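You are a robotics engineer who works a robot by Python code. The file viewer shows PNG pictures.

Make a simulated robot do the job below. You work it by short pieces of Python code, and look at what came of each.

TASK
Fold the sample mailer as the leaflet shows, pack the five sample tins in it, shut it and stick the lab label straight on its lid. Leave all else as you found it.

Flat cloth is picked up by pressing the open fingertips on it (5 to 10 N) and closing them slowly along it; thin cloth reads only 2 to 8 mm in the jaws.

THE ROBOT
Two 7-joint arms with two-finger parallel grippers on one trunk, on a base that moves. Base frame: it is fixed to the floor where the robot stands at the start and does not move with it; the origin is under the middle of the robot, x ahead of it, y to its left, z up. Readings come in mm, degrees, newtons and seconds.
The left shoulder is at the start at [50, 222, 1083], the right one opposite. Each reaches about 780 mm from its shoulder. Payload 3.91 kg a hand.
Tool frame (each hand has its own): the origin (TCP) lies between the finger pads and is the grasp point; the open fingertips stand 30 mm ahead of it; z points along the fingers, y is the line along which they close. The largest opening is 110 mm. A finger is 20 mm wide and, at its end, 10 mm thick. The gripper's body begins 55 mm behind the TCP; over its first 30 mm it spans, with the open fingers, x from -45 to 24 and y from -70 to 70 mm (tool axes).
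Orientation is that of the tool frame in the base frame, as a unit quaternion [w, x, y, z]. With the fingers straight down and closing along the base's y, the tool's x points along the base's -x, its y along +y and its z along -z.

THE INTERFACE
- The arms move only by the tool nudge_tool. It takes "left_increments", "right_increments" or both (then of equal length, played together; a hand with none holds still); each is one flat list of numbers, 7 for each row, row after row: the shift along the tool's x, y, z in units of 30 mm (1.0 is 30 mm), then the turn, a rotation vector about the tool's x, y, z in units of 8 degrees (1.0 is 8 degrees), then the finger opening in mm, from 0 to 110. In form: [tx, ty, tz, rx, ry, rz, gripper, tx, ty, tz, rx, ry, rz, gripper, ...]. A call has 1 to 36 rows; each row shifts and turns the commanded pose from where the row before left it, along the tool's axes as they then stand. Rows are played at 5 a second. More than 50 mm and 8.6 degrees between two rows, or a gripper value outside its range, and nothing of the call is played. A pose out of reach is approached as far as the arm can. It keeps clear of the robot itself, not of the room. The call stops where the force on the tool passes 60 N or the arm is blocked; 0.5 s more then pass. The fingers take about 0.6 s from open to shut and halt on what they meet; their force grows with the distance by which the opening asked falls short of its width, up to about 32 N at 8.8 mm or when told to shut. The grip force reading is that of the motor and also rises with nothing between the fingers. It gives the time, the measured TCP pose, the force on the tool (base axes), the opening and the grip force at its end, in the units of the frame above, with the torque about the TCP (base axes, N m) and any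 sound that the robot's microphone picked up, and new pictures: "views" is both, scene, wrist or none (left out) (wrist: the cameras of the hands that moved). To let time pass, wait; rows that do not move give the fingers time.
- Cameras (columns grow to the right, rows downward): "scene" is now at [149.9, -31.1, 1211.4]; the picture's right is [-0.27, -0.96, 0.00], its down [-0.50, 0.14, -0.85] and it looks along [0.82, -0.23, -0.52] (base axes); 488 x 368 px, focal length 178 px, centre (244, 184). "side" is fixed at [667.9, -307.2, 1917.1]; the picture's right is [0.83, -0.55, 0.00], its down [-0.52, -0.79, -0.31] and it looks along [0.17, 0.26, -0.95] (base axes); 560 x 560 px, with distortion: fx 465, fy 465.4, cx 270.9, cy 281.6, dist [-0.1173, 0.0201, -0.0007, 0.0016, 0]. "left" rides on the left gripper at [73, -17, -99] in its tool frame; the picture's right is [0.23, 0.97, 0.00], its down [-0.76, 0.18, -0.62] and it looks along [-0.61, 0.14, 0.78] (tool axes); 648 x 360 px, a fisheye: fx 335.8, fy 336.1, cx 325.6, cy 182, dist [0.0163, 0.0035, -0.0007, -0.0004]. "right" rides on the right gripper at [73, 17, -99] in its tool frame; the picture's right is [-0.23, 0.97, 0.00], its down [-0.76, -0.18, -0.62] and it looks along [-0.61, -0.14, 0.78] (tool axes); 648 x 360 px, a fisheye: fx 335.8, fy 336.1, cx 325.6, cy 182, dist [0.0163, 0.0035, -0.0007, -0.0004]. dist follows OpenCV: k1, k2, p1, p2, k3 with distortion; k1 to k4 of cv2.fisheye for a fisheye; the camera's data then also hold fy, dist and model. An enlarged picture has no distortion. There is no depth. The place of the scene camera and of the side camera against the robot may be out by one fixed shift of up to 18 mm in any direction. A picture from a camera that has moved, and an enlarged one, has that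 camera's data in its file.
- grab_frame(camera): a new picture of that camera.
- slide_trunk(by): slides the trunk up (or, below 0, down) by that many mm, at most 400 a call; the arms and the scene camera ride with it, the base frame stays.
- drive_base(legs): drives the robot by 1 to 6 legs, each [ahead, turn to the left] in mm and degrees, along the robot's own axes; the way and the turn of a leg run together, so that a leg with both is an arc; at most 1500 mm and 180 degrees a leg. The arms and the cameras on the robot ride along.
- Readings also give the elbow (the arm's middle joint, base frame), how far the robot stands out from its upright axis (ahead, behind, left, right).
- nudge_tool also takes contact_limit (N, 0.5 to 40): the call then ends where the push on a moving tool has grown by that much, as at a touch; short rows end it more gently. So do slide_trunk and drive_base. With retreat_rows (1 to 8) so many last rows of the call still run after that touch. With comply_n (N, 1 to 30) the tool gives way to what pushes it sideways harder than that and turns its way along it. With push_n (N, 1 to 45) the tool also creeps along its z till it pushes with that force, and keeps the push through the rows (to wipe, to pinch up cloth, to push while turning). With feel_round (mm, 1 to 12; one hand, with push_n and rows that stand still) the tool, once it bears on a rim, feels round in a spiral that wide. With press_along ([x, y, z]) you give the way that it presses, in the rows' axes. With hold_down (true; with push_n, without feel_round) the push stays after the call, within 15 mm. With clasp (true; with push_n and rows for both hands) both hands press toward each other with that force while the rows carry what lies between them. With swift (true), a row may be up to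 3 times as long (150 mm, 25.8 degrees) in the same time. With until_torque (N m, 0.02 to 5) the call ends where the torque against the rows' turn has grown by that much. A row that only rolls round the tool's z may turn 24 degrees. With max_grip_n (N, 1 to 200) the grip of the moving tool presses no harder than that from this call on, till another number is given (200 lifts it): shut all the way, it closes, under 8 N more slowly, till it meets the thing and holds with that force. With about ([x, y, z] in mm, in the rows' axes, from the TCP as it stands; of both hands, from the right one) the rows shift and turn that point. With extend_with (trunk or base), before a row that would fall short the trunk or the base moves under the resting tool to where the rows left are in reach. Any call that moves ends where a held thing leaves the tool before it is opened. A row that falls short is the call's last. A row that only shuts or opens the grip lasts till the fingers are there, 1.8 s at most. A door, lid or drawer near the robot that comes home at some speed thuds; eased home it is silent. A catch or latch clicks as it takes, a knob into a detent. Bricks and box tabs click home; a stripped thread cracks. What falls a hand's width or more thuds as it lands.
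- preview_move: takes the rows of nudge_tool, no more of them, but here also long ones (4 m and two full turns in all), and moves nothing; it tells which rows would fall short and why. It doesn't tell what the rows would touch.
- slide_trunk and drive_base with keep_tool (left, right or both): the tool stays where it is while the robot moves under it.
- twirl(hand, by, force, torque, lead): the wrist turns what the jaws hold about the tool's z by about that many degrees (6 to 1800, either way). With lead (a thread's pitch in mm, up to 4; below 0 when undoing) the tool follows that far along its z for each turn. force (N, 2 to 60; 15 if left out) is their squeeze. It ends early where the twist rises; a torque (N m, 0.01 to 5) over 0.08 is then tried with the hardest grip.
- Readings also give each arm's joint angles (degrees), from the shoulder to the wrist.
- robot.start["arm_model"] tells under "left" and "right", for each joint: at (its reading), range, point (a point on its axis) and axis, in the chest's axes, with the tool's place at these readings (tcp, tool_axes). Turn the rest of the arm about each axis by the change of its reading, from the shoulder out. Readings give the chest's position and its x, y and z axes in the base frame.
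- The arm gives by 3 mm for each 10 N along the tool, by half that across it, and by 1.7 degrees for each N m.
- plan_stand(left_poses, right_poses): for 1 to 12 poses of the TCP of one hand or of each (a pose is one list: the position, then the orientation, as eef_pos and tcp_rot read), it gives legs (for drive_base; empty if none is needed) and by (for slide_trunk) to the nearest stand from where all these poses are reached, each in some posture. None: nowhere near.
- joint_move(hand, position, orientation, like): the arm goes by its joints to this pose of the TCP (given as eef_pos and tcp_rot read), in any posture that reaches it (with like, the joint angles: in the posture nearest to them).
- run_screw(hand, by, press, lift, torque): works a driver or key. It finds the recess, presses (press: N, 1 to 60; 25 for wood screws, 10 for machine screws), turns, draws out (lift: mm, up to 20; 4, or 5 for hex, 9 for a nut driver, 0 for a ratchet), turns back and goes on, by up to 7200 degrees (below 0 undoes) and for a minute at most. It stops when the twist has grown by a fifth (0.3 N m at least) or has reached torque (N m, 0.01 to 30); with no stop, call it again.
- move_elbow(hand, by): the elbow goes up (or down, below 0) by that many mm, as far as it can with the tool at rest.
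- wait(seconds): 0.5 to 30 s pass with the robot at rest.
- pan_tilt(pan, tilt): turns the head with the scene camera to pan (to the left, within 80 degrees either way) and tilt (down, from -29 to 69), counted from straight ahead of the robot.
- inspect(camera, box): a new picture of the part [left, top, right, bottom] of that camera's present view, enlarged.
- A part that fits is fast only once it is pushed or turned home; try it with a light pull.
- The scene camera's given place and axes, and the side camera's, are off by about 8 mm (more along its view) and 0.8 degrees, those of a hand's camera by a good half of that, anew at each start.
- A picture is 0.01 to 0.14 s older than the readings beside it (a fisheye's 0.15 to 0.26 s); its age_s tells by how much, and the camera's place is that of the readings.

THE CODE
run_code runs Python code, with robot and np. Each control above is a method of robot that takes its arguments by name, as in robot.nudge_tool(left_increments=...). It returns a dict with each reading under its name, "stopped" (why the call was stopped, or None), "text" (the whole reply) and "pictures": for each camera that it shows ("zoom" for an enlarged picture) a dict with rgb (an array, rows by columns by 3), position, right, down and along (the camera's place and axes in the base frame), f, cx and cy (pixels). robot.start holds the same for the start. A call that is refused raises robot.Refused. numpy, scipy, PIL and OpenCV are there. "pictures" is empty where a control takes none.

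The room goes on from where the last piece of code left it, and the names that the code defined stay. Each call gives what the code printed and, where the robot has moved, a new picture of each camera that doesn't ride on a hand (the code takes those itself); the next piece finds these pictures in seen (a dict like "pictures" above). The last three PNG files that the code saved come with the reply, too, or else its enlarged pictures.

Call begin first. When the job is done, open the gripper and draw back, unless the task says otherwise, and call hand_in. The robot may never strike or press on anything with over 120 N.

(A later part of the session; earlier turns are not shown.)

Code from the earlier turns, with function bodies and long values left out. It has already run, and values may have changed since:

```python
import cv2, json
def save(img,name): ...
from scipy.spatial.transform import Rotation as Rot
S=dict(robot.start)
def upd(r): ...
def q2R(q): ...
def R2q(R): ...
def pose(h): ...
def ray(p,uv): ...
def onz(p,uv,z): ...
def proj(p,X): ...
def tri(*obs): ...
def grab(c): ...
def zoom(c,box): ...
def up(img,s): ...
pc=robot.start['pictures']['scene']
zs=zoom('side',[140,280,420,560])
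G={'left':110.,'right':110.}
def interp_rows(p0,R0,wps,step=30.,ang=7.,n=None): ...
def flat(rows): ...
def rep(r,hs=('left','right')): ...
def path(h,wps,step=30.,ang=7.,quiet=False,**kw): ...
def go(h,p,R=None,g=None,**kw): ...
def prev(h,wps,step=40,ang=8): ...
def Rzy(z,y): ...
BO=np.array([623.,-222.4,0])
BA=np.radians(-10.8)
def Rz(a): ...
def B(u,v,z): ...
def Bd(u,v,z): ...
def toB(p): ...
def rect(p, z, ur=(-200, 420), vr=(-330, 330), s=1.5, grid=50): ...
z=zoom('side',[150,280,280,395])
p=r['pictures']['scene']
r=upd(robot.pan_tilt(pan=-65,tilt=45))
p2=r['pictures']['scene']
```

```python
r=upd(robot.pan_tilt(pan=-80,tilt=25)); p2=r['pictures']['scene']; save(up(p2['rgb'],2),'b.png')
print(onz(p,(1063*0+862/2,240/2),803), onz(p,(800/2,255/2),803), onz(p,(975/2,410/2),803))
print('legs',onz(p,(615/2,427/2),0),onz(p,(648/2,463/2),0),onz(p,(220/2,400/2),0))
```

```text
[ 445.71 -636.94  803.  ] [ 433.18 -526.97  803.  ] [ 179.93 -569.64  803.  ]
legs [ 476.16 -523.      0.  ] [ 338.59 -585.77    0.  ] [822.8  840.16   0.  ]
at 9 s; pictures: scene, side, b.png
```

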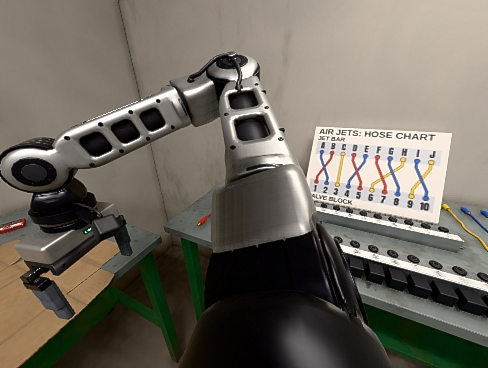

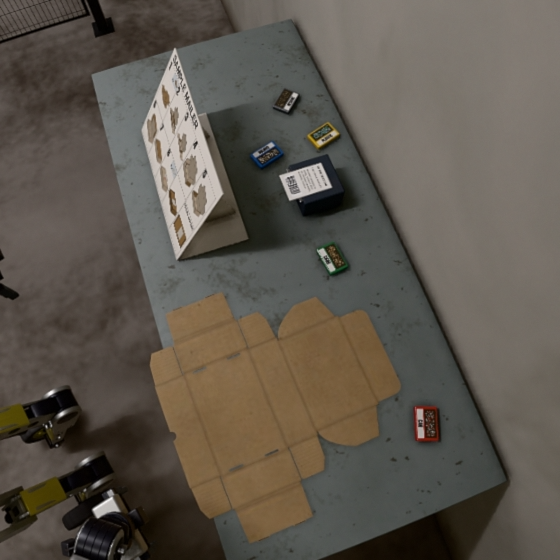

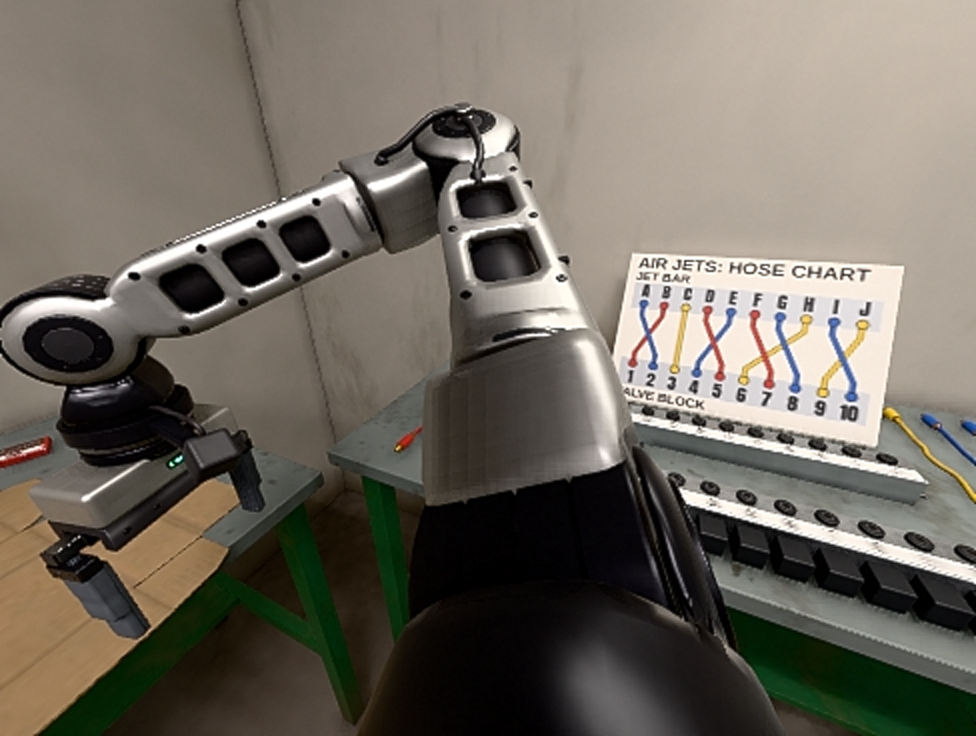

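```python
upd(robot.pan_tilt(pan=0,tilt=40))
def rep(r,hs=('left','right')):
    for h in hs:
        p,R=pose(h); Rb=Rz(BA).T@R
        print(f" {h} B={toB(p)} tip={toB(p+30*R[:,2])} z={Rb[:,2]} y={Rb[:,1]} F={np.array(S[h+'_ft_force'])@Rz(BA)} w={S[h+'_width']} g={S[h+'_grip_force']} J={np.round(S[h+'_joint angles']).astype(int).tolist()}")
    if r.get('stopped'): print('  STOP:',r.get('stopped'))
    l=[x for x in r['text'].split('\n') if not any(x.startswith(k) for k in robot.start) and 'joints allow' not in x]
    if l: print('  TXT:',l)
def drive_to(x,y,hd,back=False):
    x0,y0,h0=S['robot x, y, heading']
    d=np.hypot(x-x0,y-y0); a=np.degrees(np.arctan2(y-y0,x-x0))
    if back: a+=180; d=-d
    w=lambda t:(t+180)%360-180
    r=upd(robot.drive_base(legs=[[0,float(w(a-h0))],[float(d),0],[0,float(w(hd-a))]]))
    print(S['robot x, y, heading'],r['stopped']); return r
t=B(-530,10,0); print(t)
r=drive_to(t[0],t[1],-10.8); rep(r); print(S['stands out'],S['chest position'])
```

```text
[ 104.26 -113.27    0.  ]
[101.2, -114.8, -12.3] None
 left B=[-193.01  330.28  927.2 ] tip=[-193.01  330.28  897.2 ] z=[ 0.  0. -1.] y=[0.02 1.   0.  ] F=[-0.17  0.88  0.1 ] w=109.9 g=0.0 J=[80, 82, -73, 126, 93, -97, 44]
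 right B=[-185.38 -304.73  950.4 ] tip=[-185.32 -304.79  920.4 ] z=[ 0. -0. -1.] y=[ 0.03  1.   -0.  ] F=[-0.98 -0.19 -0.5 ] w=110.0 g=0.0 J=[-24, 123, 21, 122, 113, -70, 41]
[401.0, 293.0, 579.0, 543.0] [103.1, -115.7, 1087.1]
at 16 s; pictures: scene, side
```

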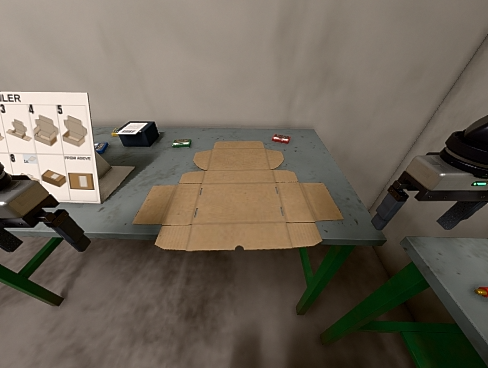

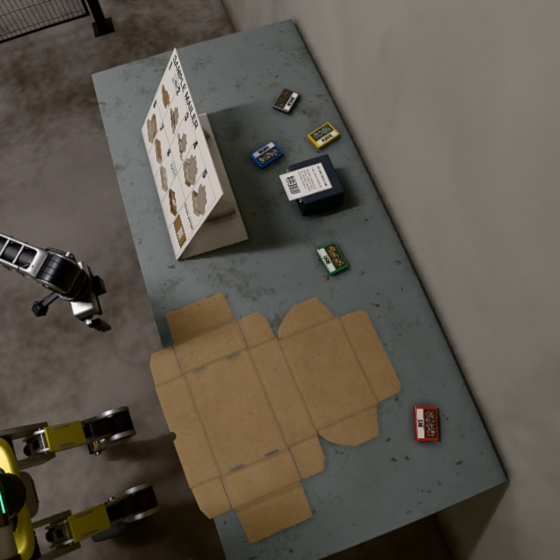

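```python
def RB(z,y): return Rz(BA)@Rzy(z,y)
def tipT(tipB,R): return B(*tipB)-30*R[:,2]
def tip(h):
    p,R=pose(h); return toB(p+30*R[:,2])
def got(h,t,R=None,g=None,**kw):
    R=pose(h)[1] if R is None else R
    return go(h,tipT(t,R),R,g,**kw)
def patht(h,wps,**kw):
    out=[];Rl=pose(h)[1]
    for w in wps:
        R=Rl if w[1] is None else w[1]; Rl=R
        out.append((tipT(w[0],R),R,*w[2:]))
    return path(h,out,**kw)
def prevt(h,wps): return prev(h,[(tipT(t,R),R) for t,R in wps])
DB=RB([0,0,-1],[0,1,0])
prevt('left',[((-100,200,900),DB),((0,60,900),DB),((0,60,805),DB)])
patht('left',[((-100,200,900),DB,0),((0,60,880),DB,0),((0,60,825),DB,0)])
```

```text
every row is in reach
 left B=[ -1.09  60.16 855.  ] tip=[ -0.98  60.23 825.  ] z=[ 0.  0. -1.] y=[0.01 1.   0.  ] F=[ 0.59  0.11 -0.2 ] w=0.1 g=22.4 J=[81, 16, -82, 70, 80, -92, 54]
   err [-1.04  0.36  0.  ] 0.4
at 20 s; pictures: scene, side
```

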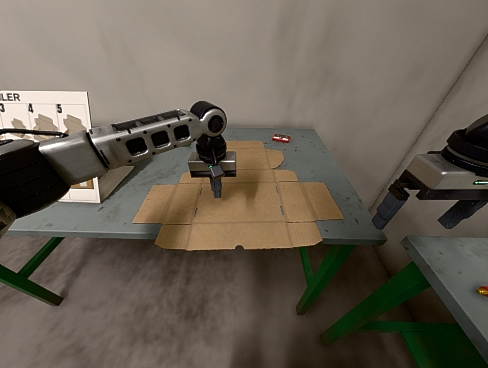

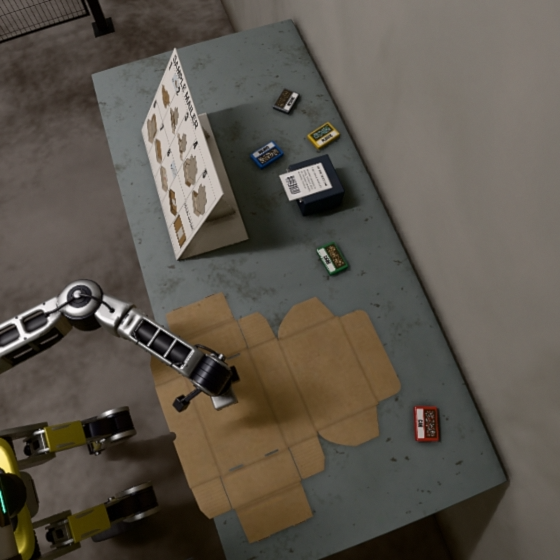

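```python
got('left',(0,60,785),DB,step=3,contact_limit=4)
pl=grab('left'); z=zoom('scene',[150,130,310,250]); save(up(z['rgb'],2),'a.png'); save(up(pl['rgb'],1.5),'b.png')
print(proj(z,B(*tip('left')))*2, proj(pl,B(*tip('left')))*1.5)
```

```text
left B=[  0.3   60.33 833.4 ] tip=[  0.12  60.37 803.4 ] z=[-0.01  0.   -1.  ] y=[-0.  1.  0.] F=[-0.16 -0.23  1.2 ] w=0.1 g=22.5 J=[79, 15, -83, 68, 78, -90, 54]
  STOP: stopped in row 10 (left hand): the force on the tool changed by as much as was asked; the commanded pose now lies on the row's line, as far along as the tool got
   err [ 0.36  0.26 18.4 ] 0.4
[[443.   439.81]] [[488.92 196.73]]
at 22 s; pictures: scene, side, a.png, b.png
```

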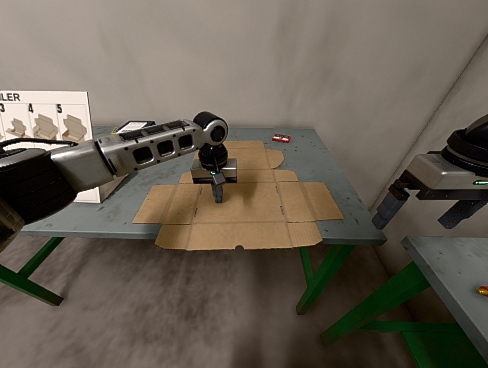

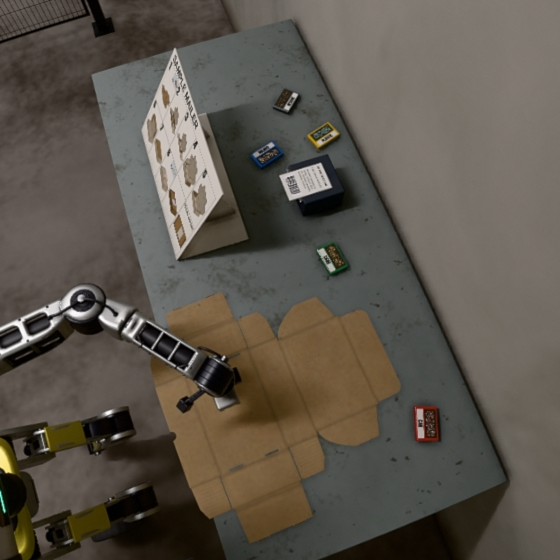

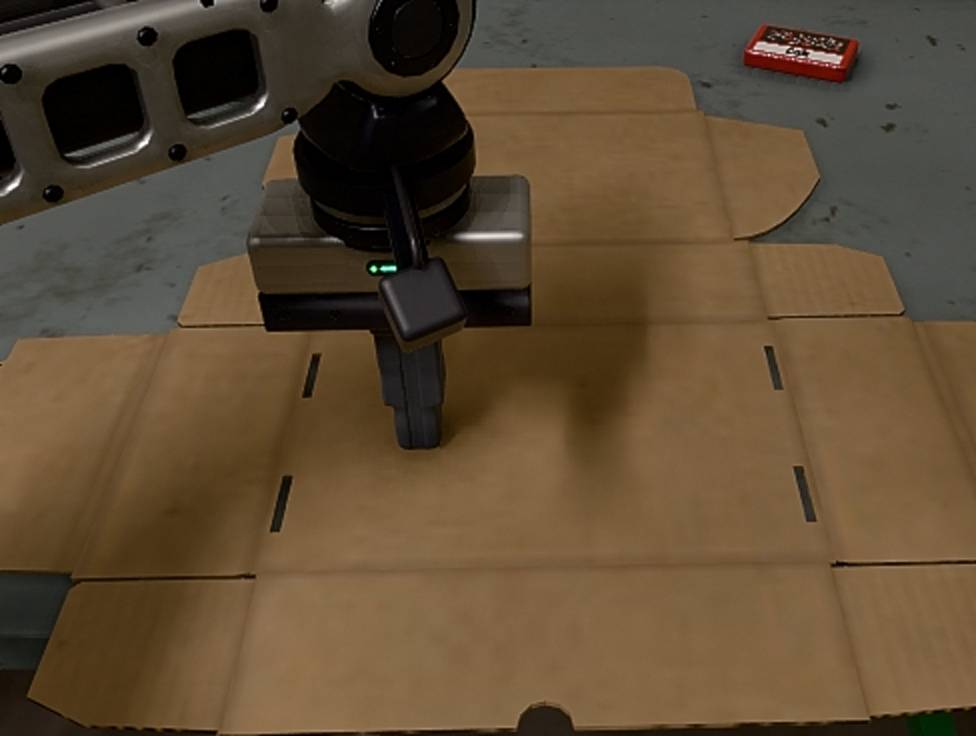

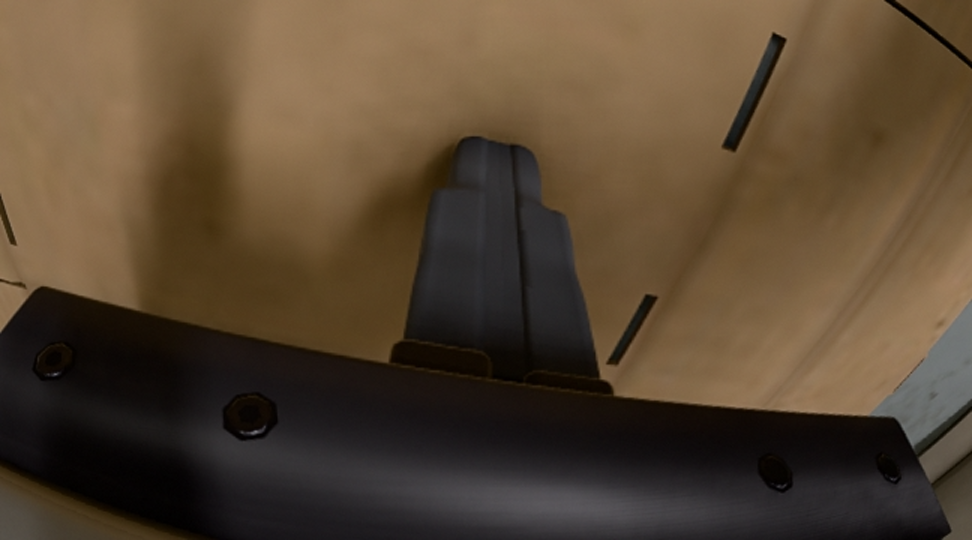

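```python
ZB=803.
pt,Rt=pose('left')
print('tip near edge in left cam',proj(pl,pt+Rt@np.array([10,0,30]))*1.5)
print('tip near edge in scene',proj(z,pt+Rt@np.array([10,0,30]))*2, toB(onz(z,(419/2,448/2),ZB)))
for n,uv in dict(LF_f=(779,37),LF_b=(730,149),LB_f=(651,296),LB_b=(614,363)).items(): print('left cam',n,toB(onz(pl,np.array(uv)/1.5,ZB)))
for n,uv in dict(LF_f=(275,531),LF_b=(287,476),LB_f=(308,397),LB_b=(317,353),RF_f=(811,521),RF_b=(798,466),RB_f=(778,389),RB_b=(769,346)).items(): print('scene',n,toB(onz(z,np.array(uv)/2,ZB)))
for n,uv in dict(LF_f=(114,176),LF_b=(139,167),LB_f=(179,151),LB_b=(203,141),RF_f=(182,367),RF_b=(209,356),RB_f=(251,337),RB_b=(277,327)).items(): print('side',n,toB(onz(zs,np.array(uv),ZB)))
```

```text
tip near edge in left cam [[496.91 167.34]]
tip near edge in scene [[441.65 454.25]] [ -4.93  72.   803.  ]
left cam LF_f [-71.21 126.37 803.  ]
left cam LF_b [-34.23 126.69 803.  ]
left cam LB_f [ 25.4  125.58 803.  ]
left cam LB_b [ 61.46 126.17 803.  ]
scene LF_f [-56.32 133.91 803.  ]
scene LF_b [-22.23 134.47 803.  ]
scene LB_f [ 33.4 133.4 803. ]
scene LB_b [ 68.51 134.21 803.  ]
scene RF_f [ -56.14 -114.54  803.  ]
scene RF_b [ -21.43 -114.79  803.  ]
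scene RB_f [  33.8  -114.23  803.  ]
scene RB_b [  68.62 -115.08  803.  ]
side LF_f [-59.54 121.07 803.  ]
side LF_b [-26.79 119.52 803.  ]
side LB_f [ 26.77 118.92 803.  ]
side LB_b [ 59.38 119.03 803.  ]
side RF_f [ -60.43 -118.74  803.  ]
side RF_b [ -26.75 -119.76  803.  ]
side RB_f [  26.93 -119.42  803.  ]
side RB_b [  59.73 -121.02  803.  ]
at 22 s; pictures: none, as the robot has not moved
```

```python
def Rax(ax,deg): 
    ax=np.array(ax,float); return Rot.from_rotvec(ax/np.linalg.norm(ax)*np.radians(deg)).as_matrix()
def RBr(*seq):
    R=Rzy([0,0,-1],[0,1,0])
    for ax,d in seq: R=Rax({'u':[1,0,0],'v':[0,1,0],'z':[0,0,1]}[ax],d)@R
    return Rz(BA)@R
CAL={'left':[],'right':[]}
def calview(h,t,R):
    got(h,t,R,quiet=True); upd(robot.wait(seconds=0.5)); CAL[h].append((pose(h),grab(h)))
got('left',(0,60,860),DB,quiet=True)
calview('left',(-50,20,900),DB)
calview('left',(-70,40,960),RBr(('z',-20)))
calview('left',(-20,60,930),RBr(('v',20),('z',-50)))
calview('left',(-30,80,870),RBr(('z',-80)))
calview('left',(-70,20,930),RBr(('v',-10),('z',15)))
got('left',(-120,260,950),DB)
def sheet(ims,cols=2,s=1):
    ims=[up(i,s) if s!=1 else i for i in ims]
    while len(ims)%cols: ims.append(np.zeros_like(ims[0]))
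    return np.vstack([np.hstack(ims[i:i+cols]) for i in range(0,len(ims),cols)])
save(sheet([c[1]['rgb'] for c in CAL['left']]),'a.png')
```

```text
left B=[-118.35  258.6   980.1 ] tip=[-118.34  258.42  950.1 ] z=[ 0.   -0.01 -1.  ] y=[ 0.    1.   -0.01] F=[-0.29 -1.17 -0.7 ] w=0.1 g=22.5 J=[102, 60, -90, 110, 100, -98, 52]
   err [ 1.36 -1.68  0.1 ] 0.4
at 37 s; pictures: scene, side, a.png
```

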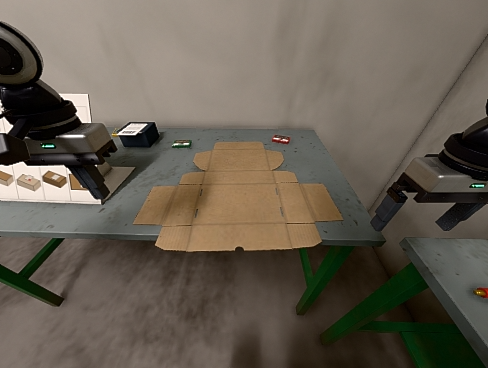

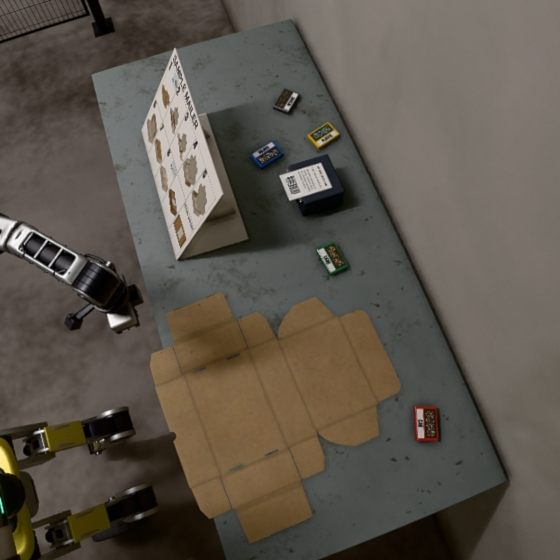

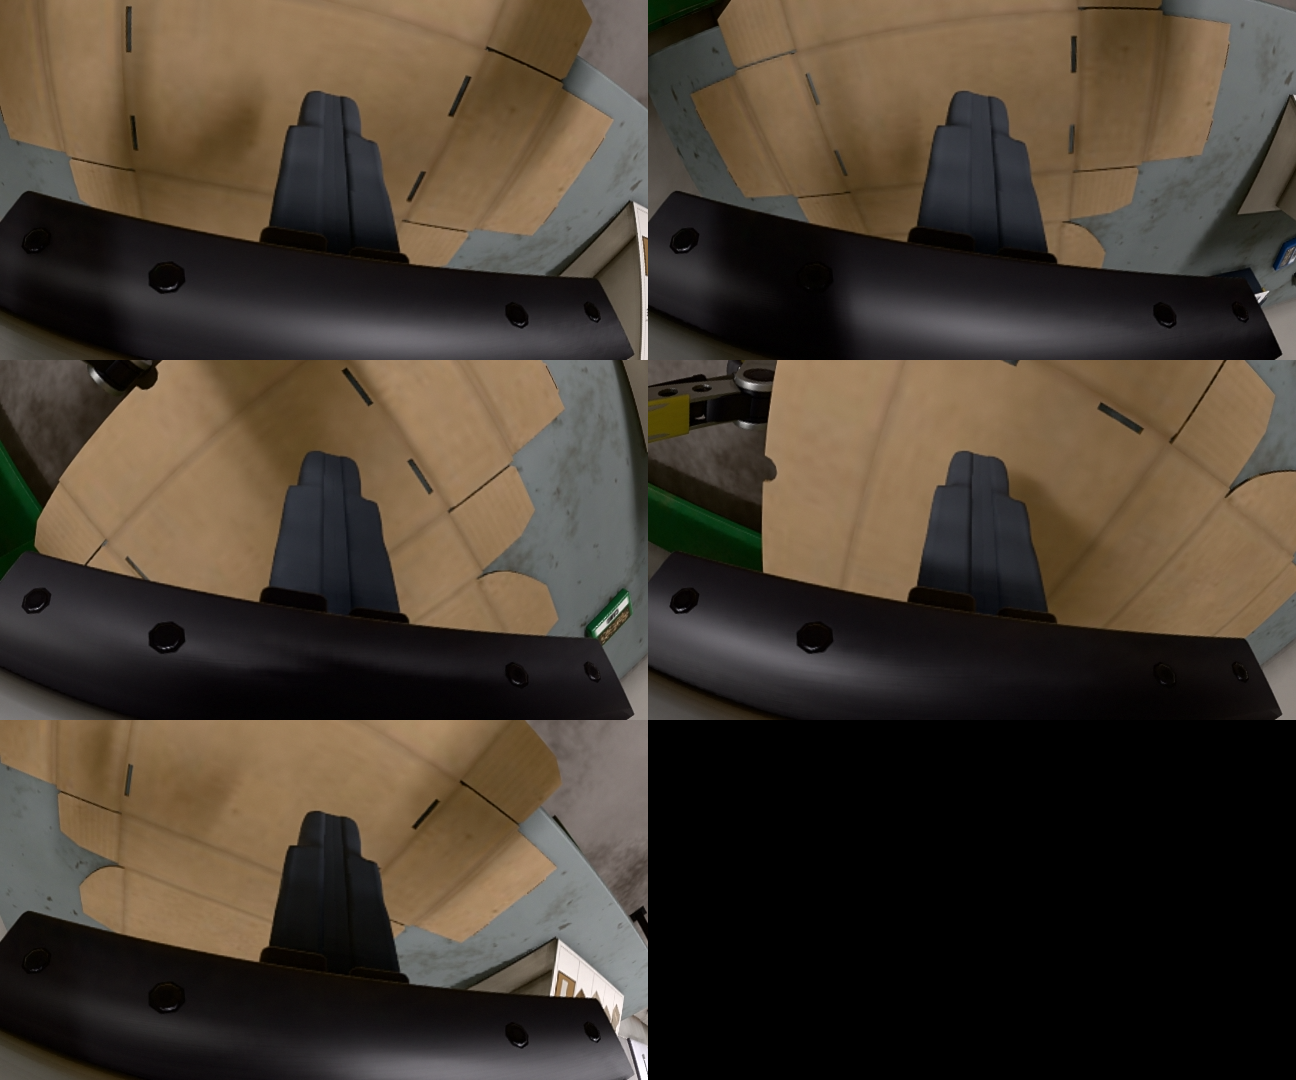

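```python
G['right']=0
calview('right',(-50,-20,900),DB)
calview('right',(-70,-40,960),RBr(('z',20)))
calview('right',(-20,-60,930),RBr(('v',20),('z',50)))
calview('right',(-30,-80,870),RBr(('z',80)))
calview('right',(-70,-20,930),RBr(('v',-10),('z',-15)))
got('right',(-120,-260,950),DB)
save(sheet([c[1]['rgb'] for c in CAL['right']]),'a.png')
```

```text
right B=[-118.62 -260.34  981.1 ] tip=[-118.62 -260.28  951.1 ] z=[-0.  0. -1.] y=[0.01 1.   0.  ] F=[-0.43  0.12 -0.3 ] w=0.0 g=25.0 J=[-49, 128, 53, 108, 112, -81, 44]
   err [ 1.29 -0.59  1.1 ] 0.4
at 44 s; pictures: scene, side, a.png
```

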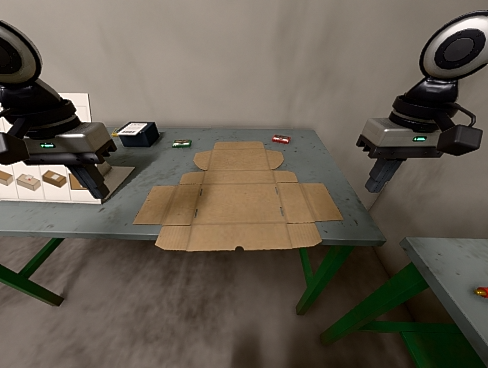

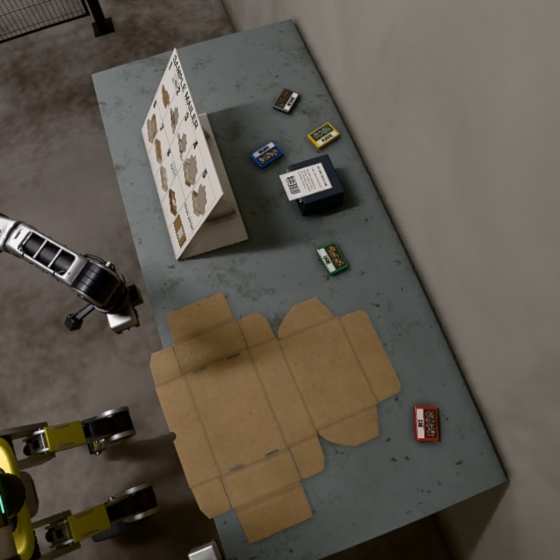

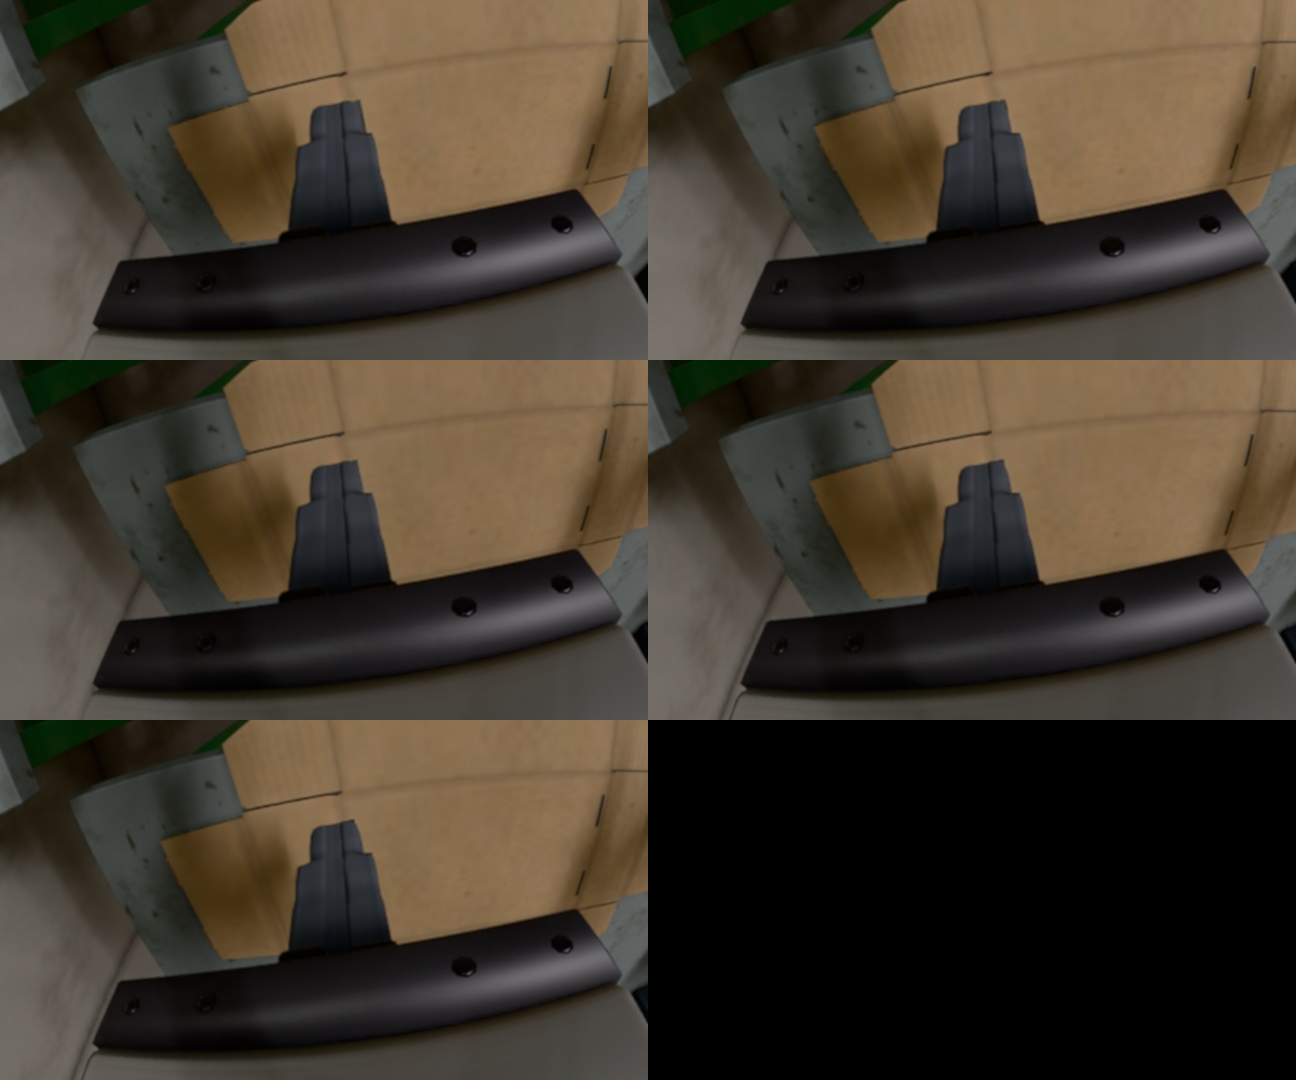

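```python
for (p_,R_),_ in CAL['right']: print(toB(p_), (Rz(BA).T@R_)[:,1])
prevt('right',[((-50,-20,900),DB)])
print(S['right_elbow'],S['left_elbow'])
```

```text
[-101.33 -129.48  936.9 ] [0.01 1.   0.  ]
[-101.39 -127.56  940.1 ] [-0.    1.    0.01]
[-101.39 -127.56  940.1 ] [-0.01  1.    0.01]
[-100.58 -127.    939.9 ] [-0.03  1.    0.01]
[-100.79 -125.92  938.7 ] [-0.03  1.    0.01]
right hand would fall short: row 1 (row 1: joint 1, 2 at its end (1 is at the shoulder); short by 125.0 mm and 0.0 degrees; another posture of the arm reaches the last pose; with extend_with the robot looks for a place from which the rows are in reach)
[207.7, -598.9, 1204.8] [408.1, 296.4, 1127.1]
at 44 s; pictures: scene, side
```

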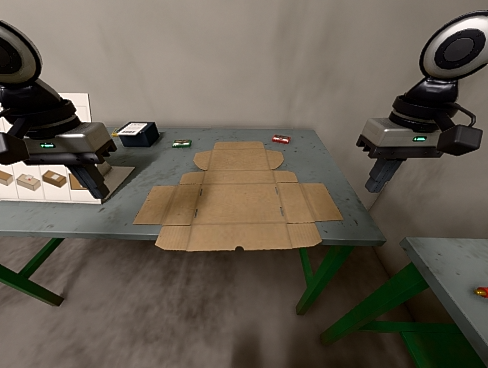

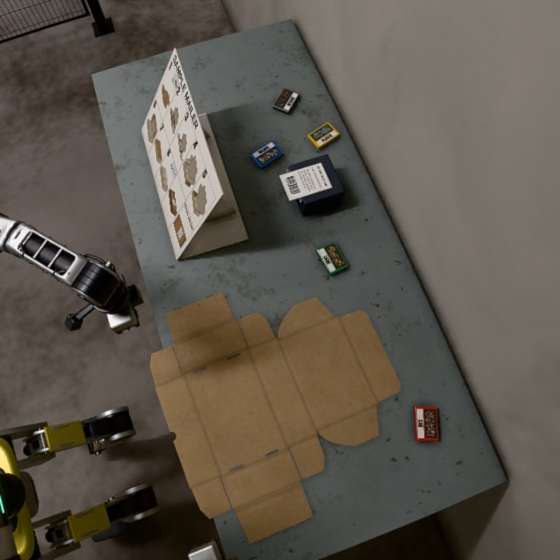

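```python
AM=robot.start['arm_model']
def fk(h,q,full=False):
    m=AM[h];R=np.eye(3);t=np.zeros(3);pts=[];axs=[]
    for i in range(7):
        a=np.array(m['axis'][i]);a=a/np.linalg.norm(a);p=np.array(m['point'][i])
        pts.append(R@p+t);axs.append(R@a)
        Ri=Rot.from_rotvec(a*np.radians(q[i]-m['at'][i])).as_matrix()
        t=t+R@(p-Ri@p);R=R@Ri
    P=R@np.array(m['tcp'])+t;Rt=R@np.array(m['tool_axes']).T
    C=np.array(S['chest axes']).T;c=np.array(S['chest position'])
    if full: return C@P+c,C@Rt,np.array(pts)@C.T+c,np.array(axs)@C.T
    return C@P+c,C@Rt
for h in('left','right'):
    P,R=fk(h,S[h+'_joint angles']);print(P-pose(h)[0],np.degrees(Rot.from_matrix(R.T@pose(h)[1]).magnitude()))
def ik(h,P,R,q0,it=60,w=0.02):
    q=np.array(q0,float);rg=np.array(AM[h]['range']);mid=rg.mean(1);hw=(rg[:,1]-rg[:,0])/2
    for k in range(it):
        p,Rc,pts,axs=fk(h,q,True)
        e=np.r_[(P-p)/300,Rot.from_matrix(R@Rc.T).as_rotvec()]
        J=np.vstack([np.cross(axs,p-pts).T/300,axs.T])
        Ji=J.T@np.linalg.inv(J@J.T+1e-3*np.eye(6))
        x=(q-mid)/hw
        dq=Ji@e+((np.eye(7)-Ji@J)@(-0.15*x**5) if k<it-8 else 0)
        dq*=min(1,0.3/np.abs(dq).max())
        q=np.clip(q+np.degrees(dq),rg[:,0]+1,rg[:,1]-1)
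    p,Rc,pts,axs=fk(h,q,True)
    return q,np.linalg.norm(P-p),np.degrees(Rot.from_matrix(R@Rc.T).magnitude()),pts
ql=S['left_joint angles']
print(toB(fk('right',ql)[0]),Rz(BA).T@fk('right',ql)[1])
q,e,a,pts=ik('right',*pose('right'),ql);print(q,e,a,toB(pts[3]))
```

```text
[-0.59  0.08  0.63] 0.11653915798095406
[-1.04  0.53  1.18] 0.14513408470904995
[-131.51 -263.82  980.61] [[-1.    0.05  0.  ]
 [ 0.05  1.    0.  ]
 [-0.    0.   -1.  ]]
[107.44  57.76 -96.21 107.34 101.49 -95.34  48.59] 2.2737367544323206e-13 3.8206727511658236e-14 [-323.91 -461.26 1139.98]
at 44 s; pictures: none, as the robot has not moved
```

```python
def jm(h,t,R,like=None):
    kw={} if like is None else dict(like=[float(x) for x in like])
    r=upd(robot.joint_move(hand=h,position=[float(x) for x in tipT(t,R)],orientation=R2q(R),**kw)); rep(r,(h,)); return r
def path(h,wps,step=30.,ang=7.,quiet=False,**kw):
    p0,R0=pose(h)
    wps=[(w[0],R0 if w[1] is None else w[1],G[h] if w[2] is None else w[2],*w[3:]) for w in wps]
    rows=interp_rows(p0,R0,wps,step,ang)
    for i in range(0,len(rows),36):
        r=upd(robot.nudge_tool(**{h+'_increments':flat(rows[i:i+36])},**kw))
        if r['stopped']: break
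    G[h]=wps[-1][2]
    e=(pose(h)[0]-np.array(wps[-1][0]))@Rz(BA); ea=np.degrees(Rot.from_matrix(pose(h)[1].T@wps[-1][1]).magnitude())
    r['bad']=bool(np.linalg.norm(e)>6 or ea>3)
    if not quiet or r['stopped'] or r['bad']:
        rep(r,(h,)); 
        if r['bad']: print('   ERR',e,round(ea,1))
    return r
jm('right',(-120,-260,970),DB,like=[100,60,-90,110,100,-98,50])
CAL['right']=[]
calview('right',(-50,-20,900),DB)
calview('right',(-70,-40,960),RBr(('z',20)))
calview('right',(-20,-60,930),RBr(('v',20),('z',50)))
calview('right',(-30,-80,870),RBr(('z',80)))
calview('right',(-70,-20,930),RBr(('v',-10),('z',-15)))
got('right',(-120,-260,950),DB)
save(sheet([c[1]['rgb'] for c in CAL['right']]),'a.png')
```

```text
right B=[-119.96 -259.17  999.3 ] tip=[-119.97 -259.05  969.3 ] z=[-0.  0. -1.] y=[-0.  1.  0.] F=[-0.18 -0.14  0.1 ] w=0.0 g=24.8 J=[100, 57, -83, 106, 100, -103, 49]
 right B=[-119.44 -262.43  979.1 ] tip=[-119.32 -262.48  949.1 ] z=[ 0. -0. -1.] y=[-0.  1. -0.] F=[0.8  0.05 0.  ] w=0.0 g=25.2 J=[100, 58, -86, 108, 99, -100, 49]
at 64 s; pictures: scene, side, a.png
```

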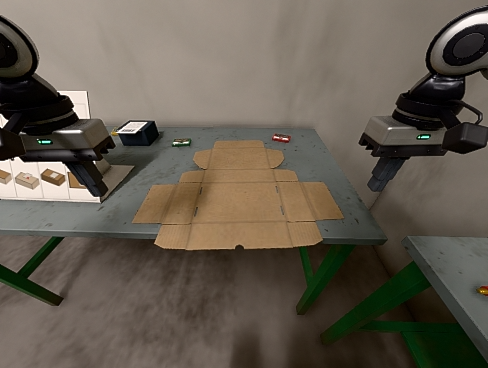

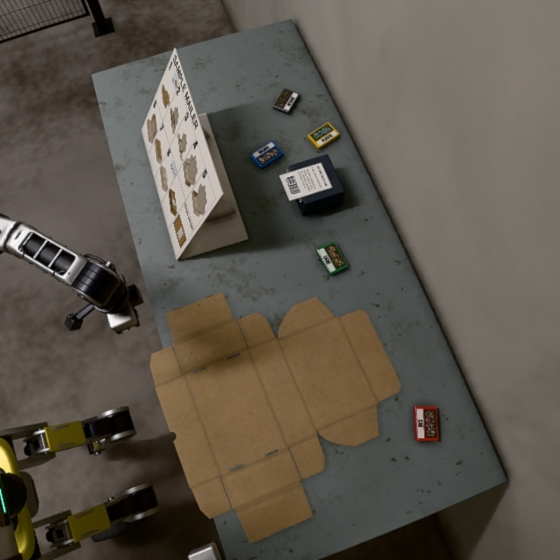

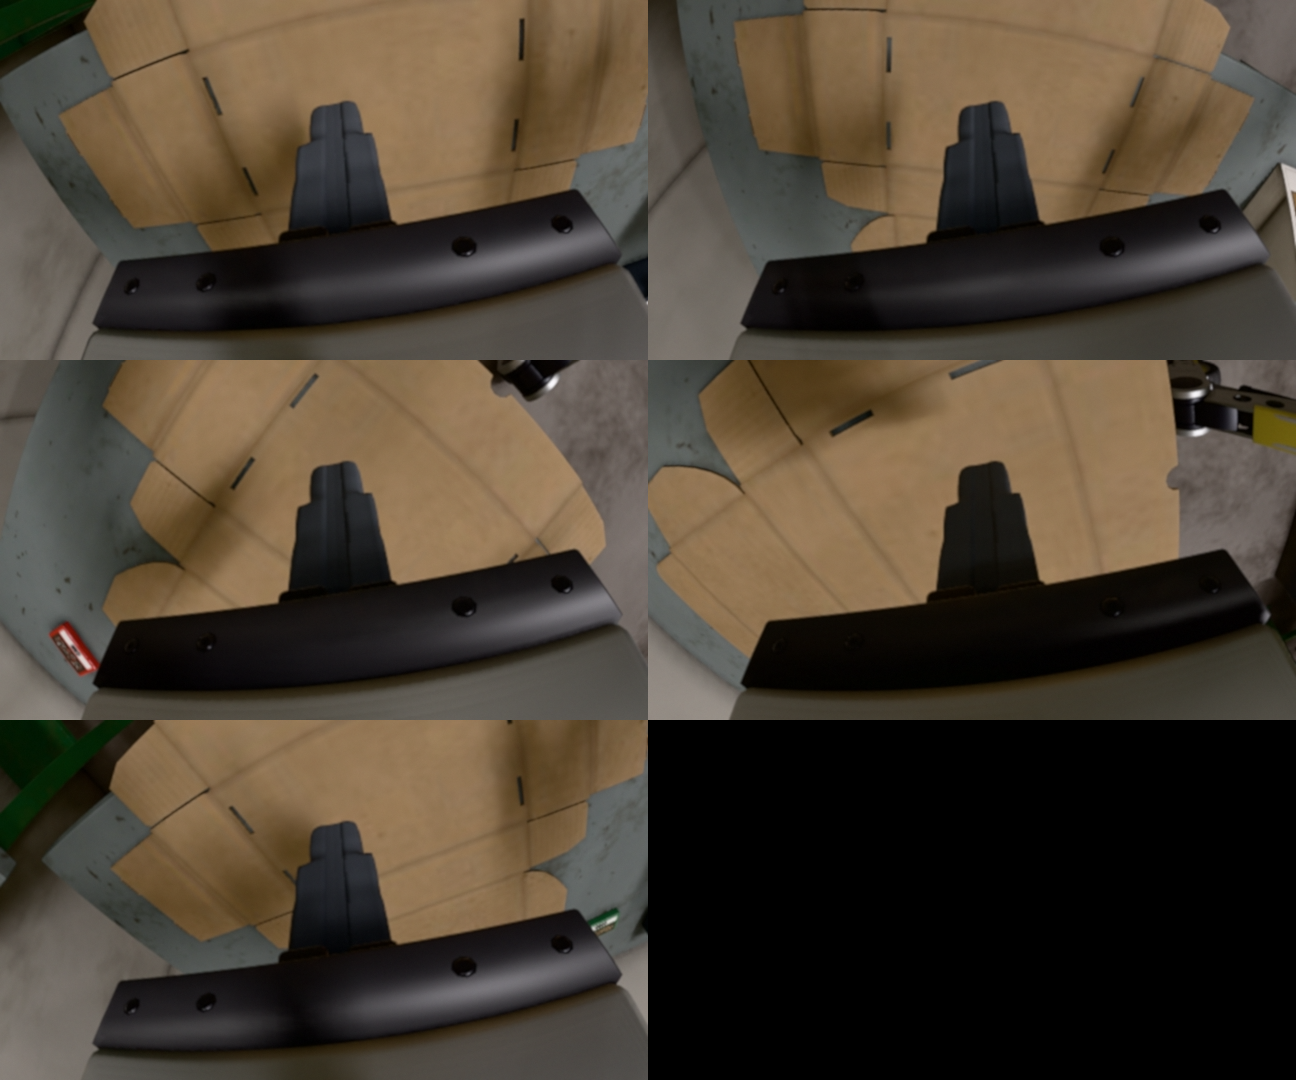

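```python
from scipy.optimize import least_squares
offs=[(0,0),(648,0),(0,360),(648,360),(0,720)]
OL=[dict(RF=(129,29),RB=(134,133),LF=(460,96),LB=(416,186),Lf=(612,119),Lb=(531,235)),
dict(RF=(812,89),RB=(841,162),LF=(1074,54),LB=(1072,139),Lf=(1229,25),Lb=(1203,154),Rf=(692,94),Rb=(745,197)),
dict(LF=(357,387),LB=(420,476),Lb=(564,408)),dict(LB=(1120,418)),dict(RB=(129,780),LF=(426,814),Lf=(556,867),Lb=(461,941))]
OR=[dict(RF=(212,96),RB=(250,181),LF=(521,39),LB=(515,135),Rf=(59,116),Rb=(139,228)),
dict(RF=(889,55),RB=(888,136),LF=(1137,92),LB=(1108,161),Rf=(735,21),Rb=(760,150),Lf=(1254,98),Lb=(1199,193)),
dict(RF=(304,391),RB=(243,473),Rb=(104,411)),dict(RB=(852,423)),dict(RF=(242,820),LB=(521,790),Rf=(111,869),Rb=(205,941))]
obs=[]
for h,O in(('left',OL),('right',OR)):
    for i,o in enumerate(O):
        for n,uv in o.items(): obs.append((h,CAL[h][i][1],n,np.array(uv)-offs[i]))
obs+=[('left',pl,'LF',np.array((754.5,93))/1.5),('left',pl,'LB',np.array((632.5,329.5))/1.5)]
for n,uv in dict(LF=(126.5,171.5),LB=(191,146),RF=(195.5,361.5),RB=(264,332),Lf=(62,65),Lb=(170,23),Rf=(219,517),Rb=(344,461)).items(): obs.append(('side',zs,n,np.array(uv)))
for n,uv in dict(LF=(281,503.5),LB=(312.5,375),RF=(804.5,493.5),RB=(773.5,367.5)).items(): obs.append(('scene',z,n,np.array(uv)/2))
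def corr(p,c):
    A=np.stack([p['right'],p['down'],p['along']],1).astype(float)
    q=dict(p); q['position']=np.array(p['position'])+A@c[:3]
    A2=A@Rot.from_rotvec(np.radians(c[3:6])).as_matrix(); q['right'],q['down'],q['along']=A2.T
    return q
cams=['left','right','side','scene']
def model(x):
    su,sv,cu,cv=x[27:31]
    d=dict(LF=(-su,sv),LB=(su,sv),RF=(-su,-sv),RB=(su,-sv),Lf=(-cu,cv),Lb=(cu,cv),Rf=(-cu,-cv),Rb=(cu,-cv))
    return {k:np.array([x[24],x[25],ZB-(0.7 if k[1].isupper() else 0)])+Rz(np.radians(x[26]))@np.array([*v,0]) for k,v in d.items()}
def res(x):
    M=model(x);r=[]
    for c,p,n,uv in obs:
        i=cams.index(c); r+=list(proj(corr(p,x[6*i:6*i+6]),M[n])[0]-uv)
    r+=list(x[:24]/np.array([5,5,5,.5,.5,.5]*2+[10,10,12,.7,.7,.7]*2))
    return np.array(r)
x0=np.r_[np.zeros(24),BO[0],BO[1],-10.8,43,120,76,282]
sol=least_squares(res,x0,loss='soft_l1');x=sol.x
print(x[:24].reshape(4,6),x[24:]);print(np.round(res(x)[:-24].reshape(-1,2).T,1))
```

```text
[[ 1.37  2.65 16.72 -0.3  -0.49  0.02]
 [-5.98  4.15 -3.72 -0.66  0.21  0.02]
 [ 1.7  -1.06 -3.17  0.07  0.01  0.13]
 [ 5.97  3.35 12.48 -0.14  0.24  0.3 ]] [ 624.55 -221.17  -11.21   43.68  120.88   76.16  281.96]
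[[ 0.3  0.7  0.9  1.2  1.4  0.8  0.9  0.1  0.2 -0.2  0.5 -2.7 -0.8  1.3 -0.9 -0.5 -0.7  0.  -1.3 -1.5 -0.5 -1.4  0.6  0.4 -0.5 -0.7  0.5 -3.9  0.
   0.8  0.4  1.2 -0.3  0.6 -0.2  0.3  0.2 -0.1 -0.4 -0.7  0.1 -0.3  0.6 -2.5 -0.1  0.2 -0.   0.3 -0.3 -0.3 -0.4  0.8  0.5 -0.4  0.3 -0.2 -0.1  0. ]
 [-0.3 -0.4  0.2  0.4  0.5 -0.1  0.2  0.9  0.6  0.3 -0.4  0.8  0.2 -0.  -2.3 -1.1 -0.   0.6 -0.3 -0.6 -0.5  0.6  0.7  0.9  0.3 -0.3 -0.1  0.2 -0.
   0.1 -0.3  0.2  1.5 -0.1 -0.4  2.1 -1.3 -0.4 -5.1  0.5 -0.2 -0.4 -0.4  0.1  0.3 -0.5 -0.4 -1.3  0.9  0.4  0.5  0.   0.3 -1.  -0.2  0.   0.1  0.1]]
at 64 s; pictures: none, as the robot has not moved
```

```python
CC={c:x[6*i:6*i+6].copy() for i,c in enumerate(cams)}
BO=np.array([x[24],x[25],0.]);BA=np.radians(x[26])
def grab(c): return corr(robot.grab_frame(camera=c)['pictures'][c],CC[c])
def zoom(c,box): return corr(robot.inspect(camera=c,box=[int(b) for b in box])['pictures']['zoom'],CC[c])
def zoomat(c,P,half):
    p=grab(c);u,v=proj(p,P)[0];H,W=p['rgb'].shape[:2];hv=half*H/W
    u=np.clip(u,half,W-half);v=np.clip(v,hv,H-hv)
    return zoom(c,[u-half,v-hv,u+half,v+hv])
DB=RBr()
def hold(h,n=12):
    r=upd(robot.nudge_tool(**{h+'_increments':[0,0,0,0,0,0,G[h]]*4},push_n=n,hold_down=True)); rep(r,(h,)); return r
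RL=RBr(('z',-30))
patht('left',[((35,70,880),RL,0),((35,70,808),RL,0)],quiet=True)
hold('left',12)
def fw(th,phi,v=-70,r=58,yaw=0):
    R=RBr(('v',-(90-phi)),('z',yaw)); Rb=Rz(BA).T@R
    t=np.radians(th); K=np.array([-82.5-r*np.cos(t)-1.5*np.sin(t),v,801.5+r*np.sin(t)-1.5*np.cos(t)])
    return K+10*Rb[:,0],R
w0=fw(-14,20); print(w0[0])
prevt('right',[((-200,-150,900),RBr(('v',-40))),((-200,-70,785),w0[1]),w0,fw(30,20),fw(60,20),fw(90,30),fw(125,55)])
```

```text
left B=[ 34.56  72.27 832.9 ] tip=[ 34.56  72.27 802.9 ] z=[ 0.  0. -1.] y=[0.5  0.87 0.  ] F=[-2.55  1.02 12.4 ] w=0.1 g=22.7 J=[85, 11, -95, 54, 90, -83, 14]
  TXT: ['left_mean force: [-1.14, 1.33, 8.3]', 'left_still pressing with: 12', 'right_mean force: [-0.09, 0.61, 0.09]']
[-141.83  -70.    776.62]
right hand would fall short: row 1, 2, 3, 4, 5 (row 1: joint 4 at its end (1 is at the shoulder); short by 52.0 mm and 13.0 degrees; another posture of the arm reaches the last pose; with extend_with the robot looks for a place from which the rows are in reach)
at 68 s; pictures: scene, side
```

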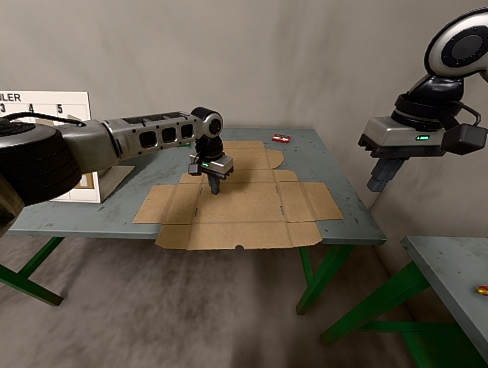

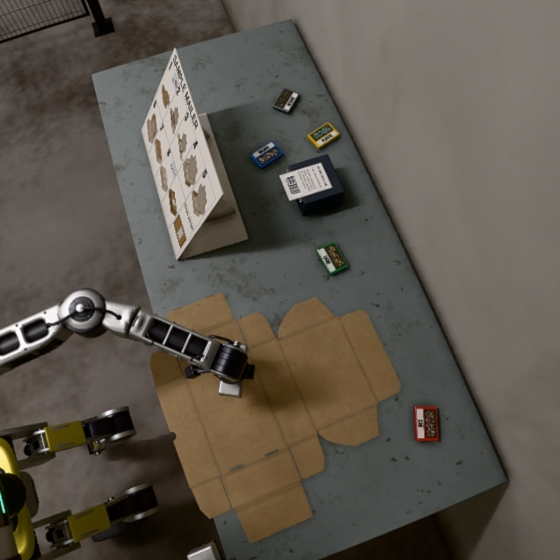

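```python
def chk(h,wps,q0=None):
    q=np.array(S[h+'_joint angles'] if q0 is None else q0,float)
    for w in wps:
        t,R=w[:2]
        q,e,a,pts=ik(h,tipT(t,R),R,q)
        print('  ',np.round(t),np.round(q).astype(int),'err',round(e,1),round(a,1),'elbow',np.round(toB(pts[3])))
    return q
for yaw in (30,50):
    W=[((-170,-150,900),RBr(('v',-30),('z',yaw))),((-185,-110,790),fw(0,25,yaw=yaw)[1]),fw(-14,25,yaw=yaw),fw(30,25,yaw=yaw),fw(60,25,yaw=yaw),fw(90,35,yaw=yaw/2),fw(125,55)]
    chk('right',W);prevt('right',W)
print(toB(S['chest position']))
```

```text
[-170 -150  900] [ 85  64 -83 143  68 -74  51] err 4.7 0.8 elbow [-341. -483. 1073.]
   [-185 -110  790] [ 23  64 -80 140 -33 -48  80] err 0.0 0.0 elbow [-428. -482.  949.]
   [-142.  -72.  777.] [ 21  51 -71 131 -22 -47  68] err 0.0 0.0 elbow [-410. -443.  898.]
   [-137.  -72.  820.] [ 22  51 -65 138 -12 -52  61] err 0.0 0.0 elbow [-404. -444.  902.]
   [-116.  -72.  842.] [ 26  50 -61 137  -3 -53  56] err 0.0 0.0 elbow [-391. -440.  904.]
   [-90. -71. 851.] [ 34  35 -60 134   4 -83  56] err 0.0 0.0 elbow [-336. -380.  879.]
   [-59. -70. 844.] [ 68  29 -79 117  38 -94  80] err 0.0 0.0 elbow [-235. -352.  987.]
right hand would fall short: row 2, 3, 4 (row 2: joint 4 at its end (1 is at the shoulder); short by 127.0 mm and 34.0 degrees; another posture of the arm reaches the last pose; with extend_with the robot looks for a place from which the rows are in reach)
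   [-170 -150  900] [ 80  69 -78 139  80 -66  20] err 0.0 0.0 elbow [-364. -494. 1067.]
   [-185 -110  790] [ 20  72 -68 134 -14 -15  63] err 0.0 0.0 elbow [-444. -500.  983.]
   [-141.  -73.  777.] [ 30  60 -73 126   1 -19  50] err 0.0 0.0 elbow [-401. -472.  945.]
   [-136.  -73.  820.] [ 36  63 -72 131  13 -23  44] err 0.0 0.0 elbow [-394. -479.  964.]
   [-116.  -73.  842.] [ 41  62 -71 130  24 -25  37] err 0.0 0.0 elbow [-381. -477.  970.]
   [-89. -72. 851.] [ 39  44 -62 134  14 -69  53] err 0.0 0.0 elbow [-337. -417.  914.]
   [-59. -70. 844.] [ 71  29 -82 117  40 -92  82] err 0.0 0.0 elbow [-231. -354. 1001.]
every row is in reach
[-531.16    1.39 1083.6 ]
at 68 s; pictures: scene, side
```

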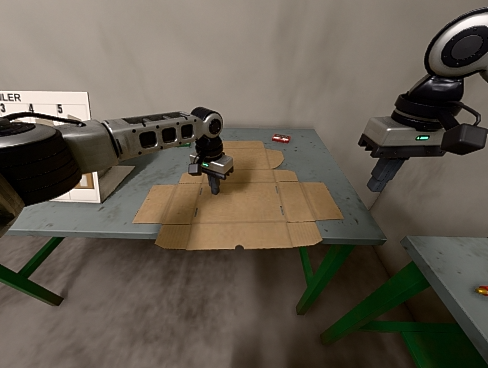

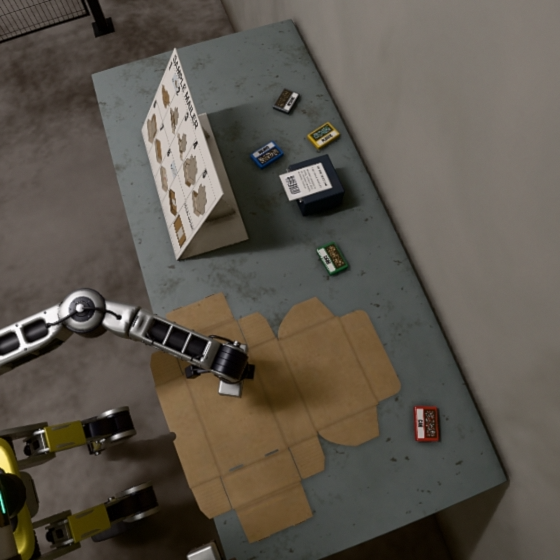

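```python
yaw=25
W=[((-120,-120,920),RBr(('v',-20),('z',yaw))),((-150,-40,880),RBr(('v',-45),('z',yaw))),((-182,-20,840),RBr(('v',-55),('z',yaw))),((-182,-20,780),fw(0,25,yaw=yaw)[1]),fw(-14,25,-15,yaw=yaw),fw(30,25,-15,yaw=yaw),fw(60,25,-30,yaw=yaw),fw(90,35,-50,yaw=yaw/2),fw(125,55,-60)]
chk('right',W);prevt('right',W)
```

```text
[-120 -120  920] [ 98  47 -89 125  82 -80  53] err 0.0 0.0 elbow [-271. -428. 1113.]
   [-150  -40  880] [ 78  37 -92 142  33 -83  81] err 0.0 0.0 elbow [-244. -391. 1033.]
   [-182  -20  840] [ 46  34 -87 143  -3 -88  71] err 3.5 0.5 elbow [-301. -375.  906.]
   [-182  -20  780] [ 18  37 -78 133 -32 -65  67] err 0.0 0.0 elbow [-407. -388.  849.]
   [-142.  -17.  777.] [ 16  34 -68 128 -26 -59  60] err 0.0 0.0 elbow [-410. -374.  839.]
   [-137.  -17.  820.] [ 16  32 -62 134 -18 -65  51] err 0.0 0.0 elbow [-407. -364.  833.]
   [-117.  -32.  842.] [ 18  33 -56 135 -10 -65  47] err 0.0 0.0 elbow [-398. -369.  840.]
   [-90. -51. 851.] [ 24  22 -51 132  -5 -87  45] err 0.0 0.0 elbow [-362. -319.  830.]
   [-59. -60. 844.] [  55   23  -66  116   29 -101   70] err 0.0 0.0 elbow [-250. -325.  931.]
every row is in reach
at 68 s; pictures: scene, side
```

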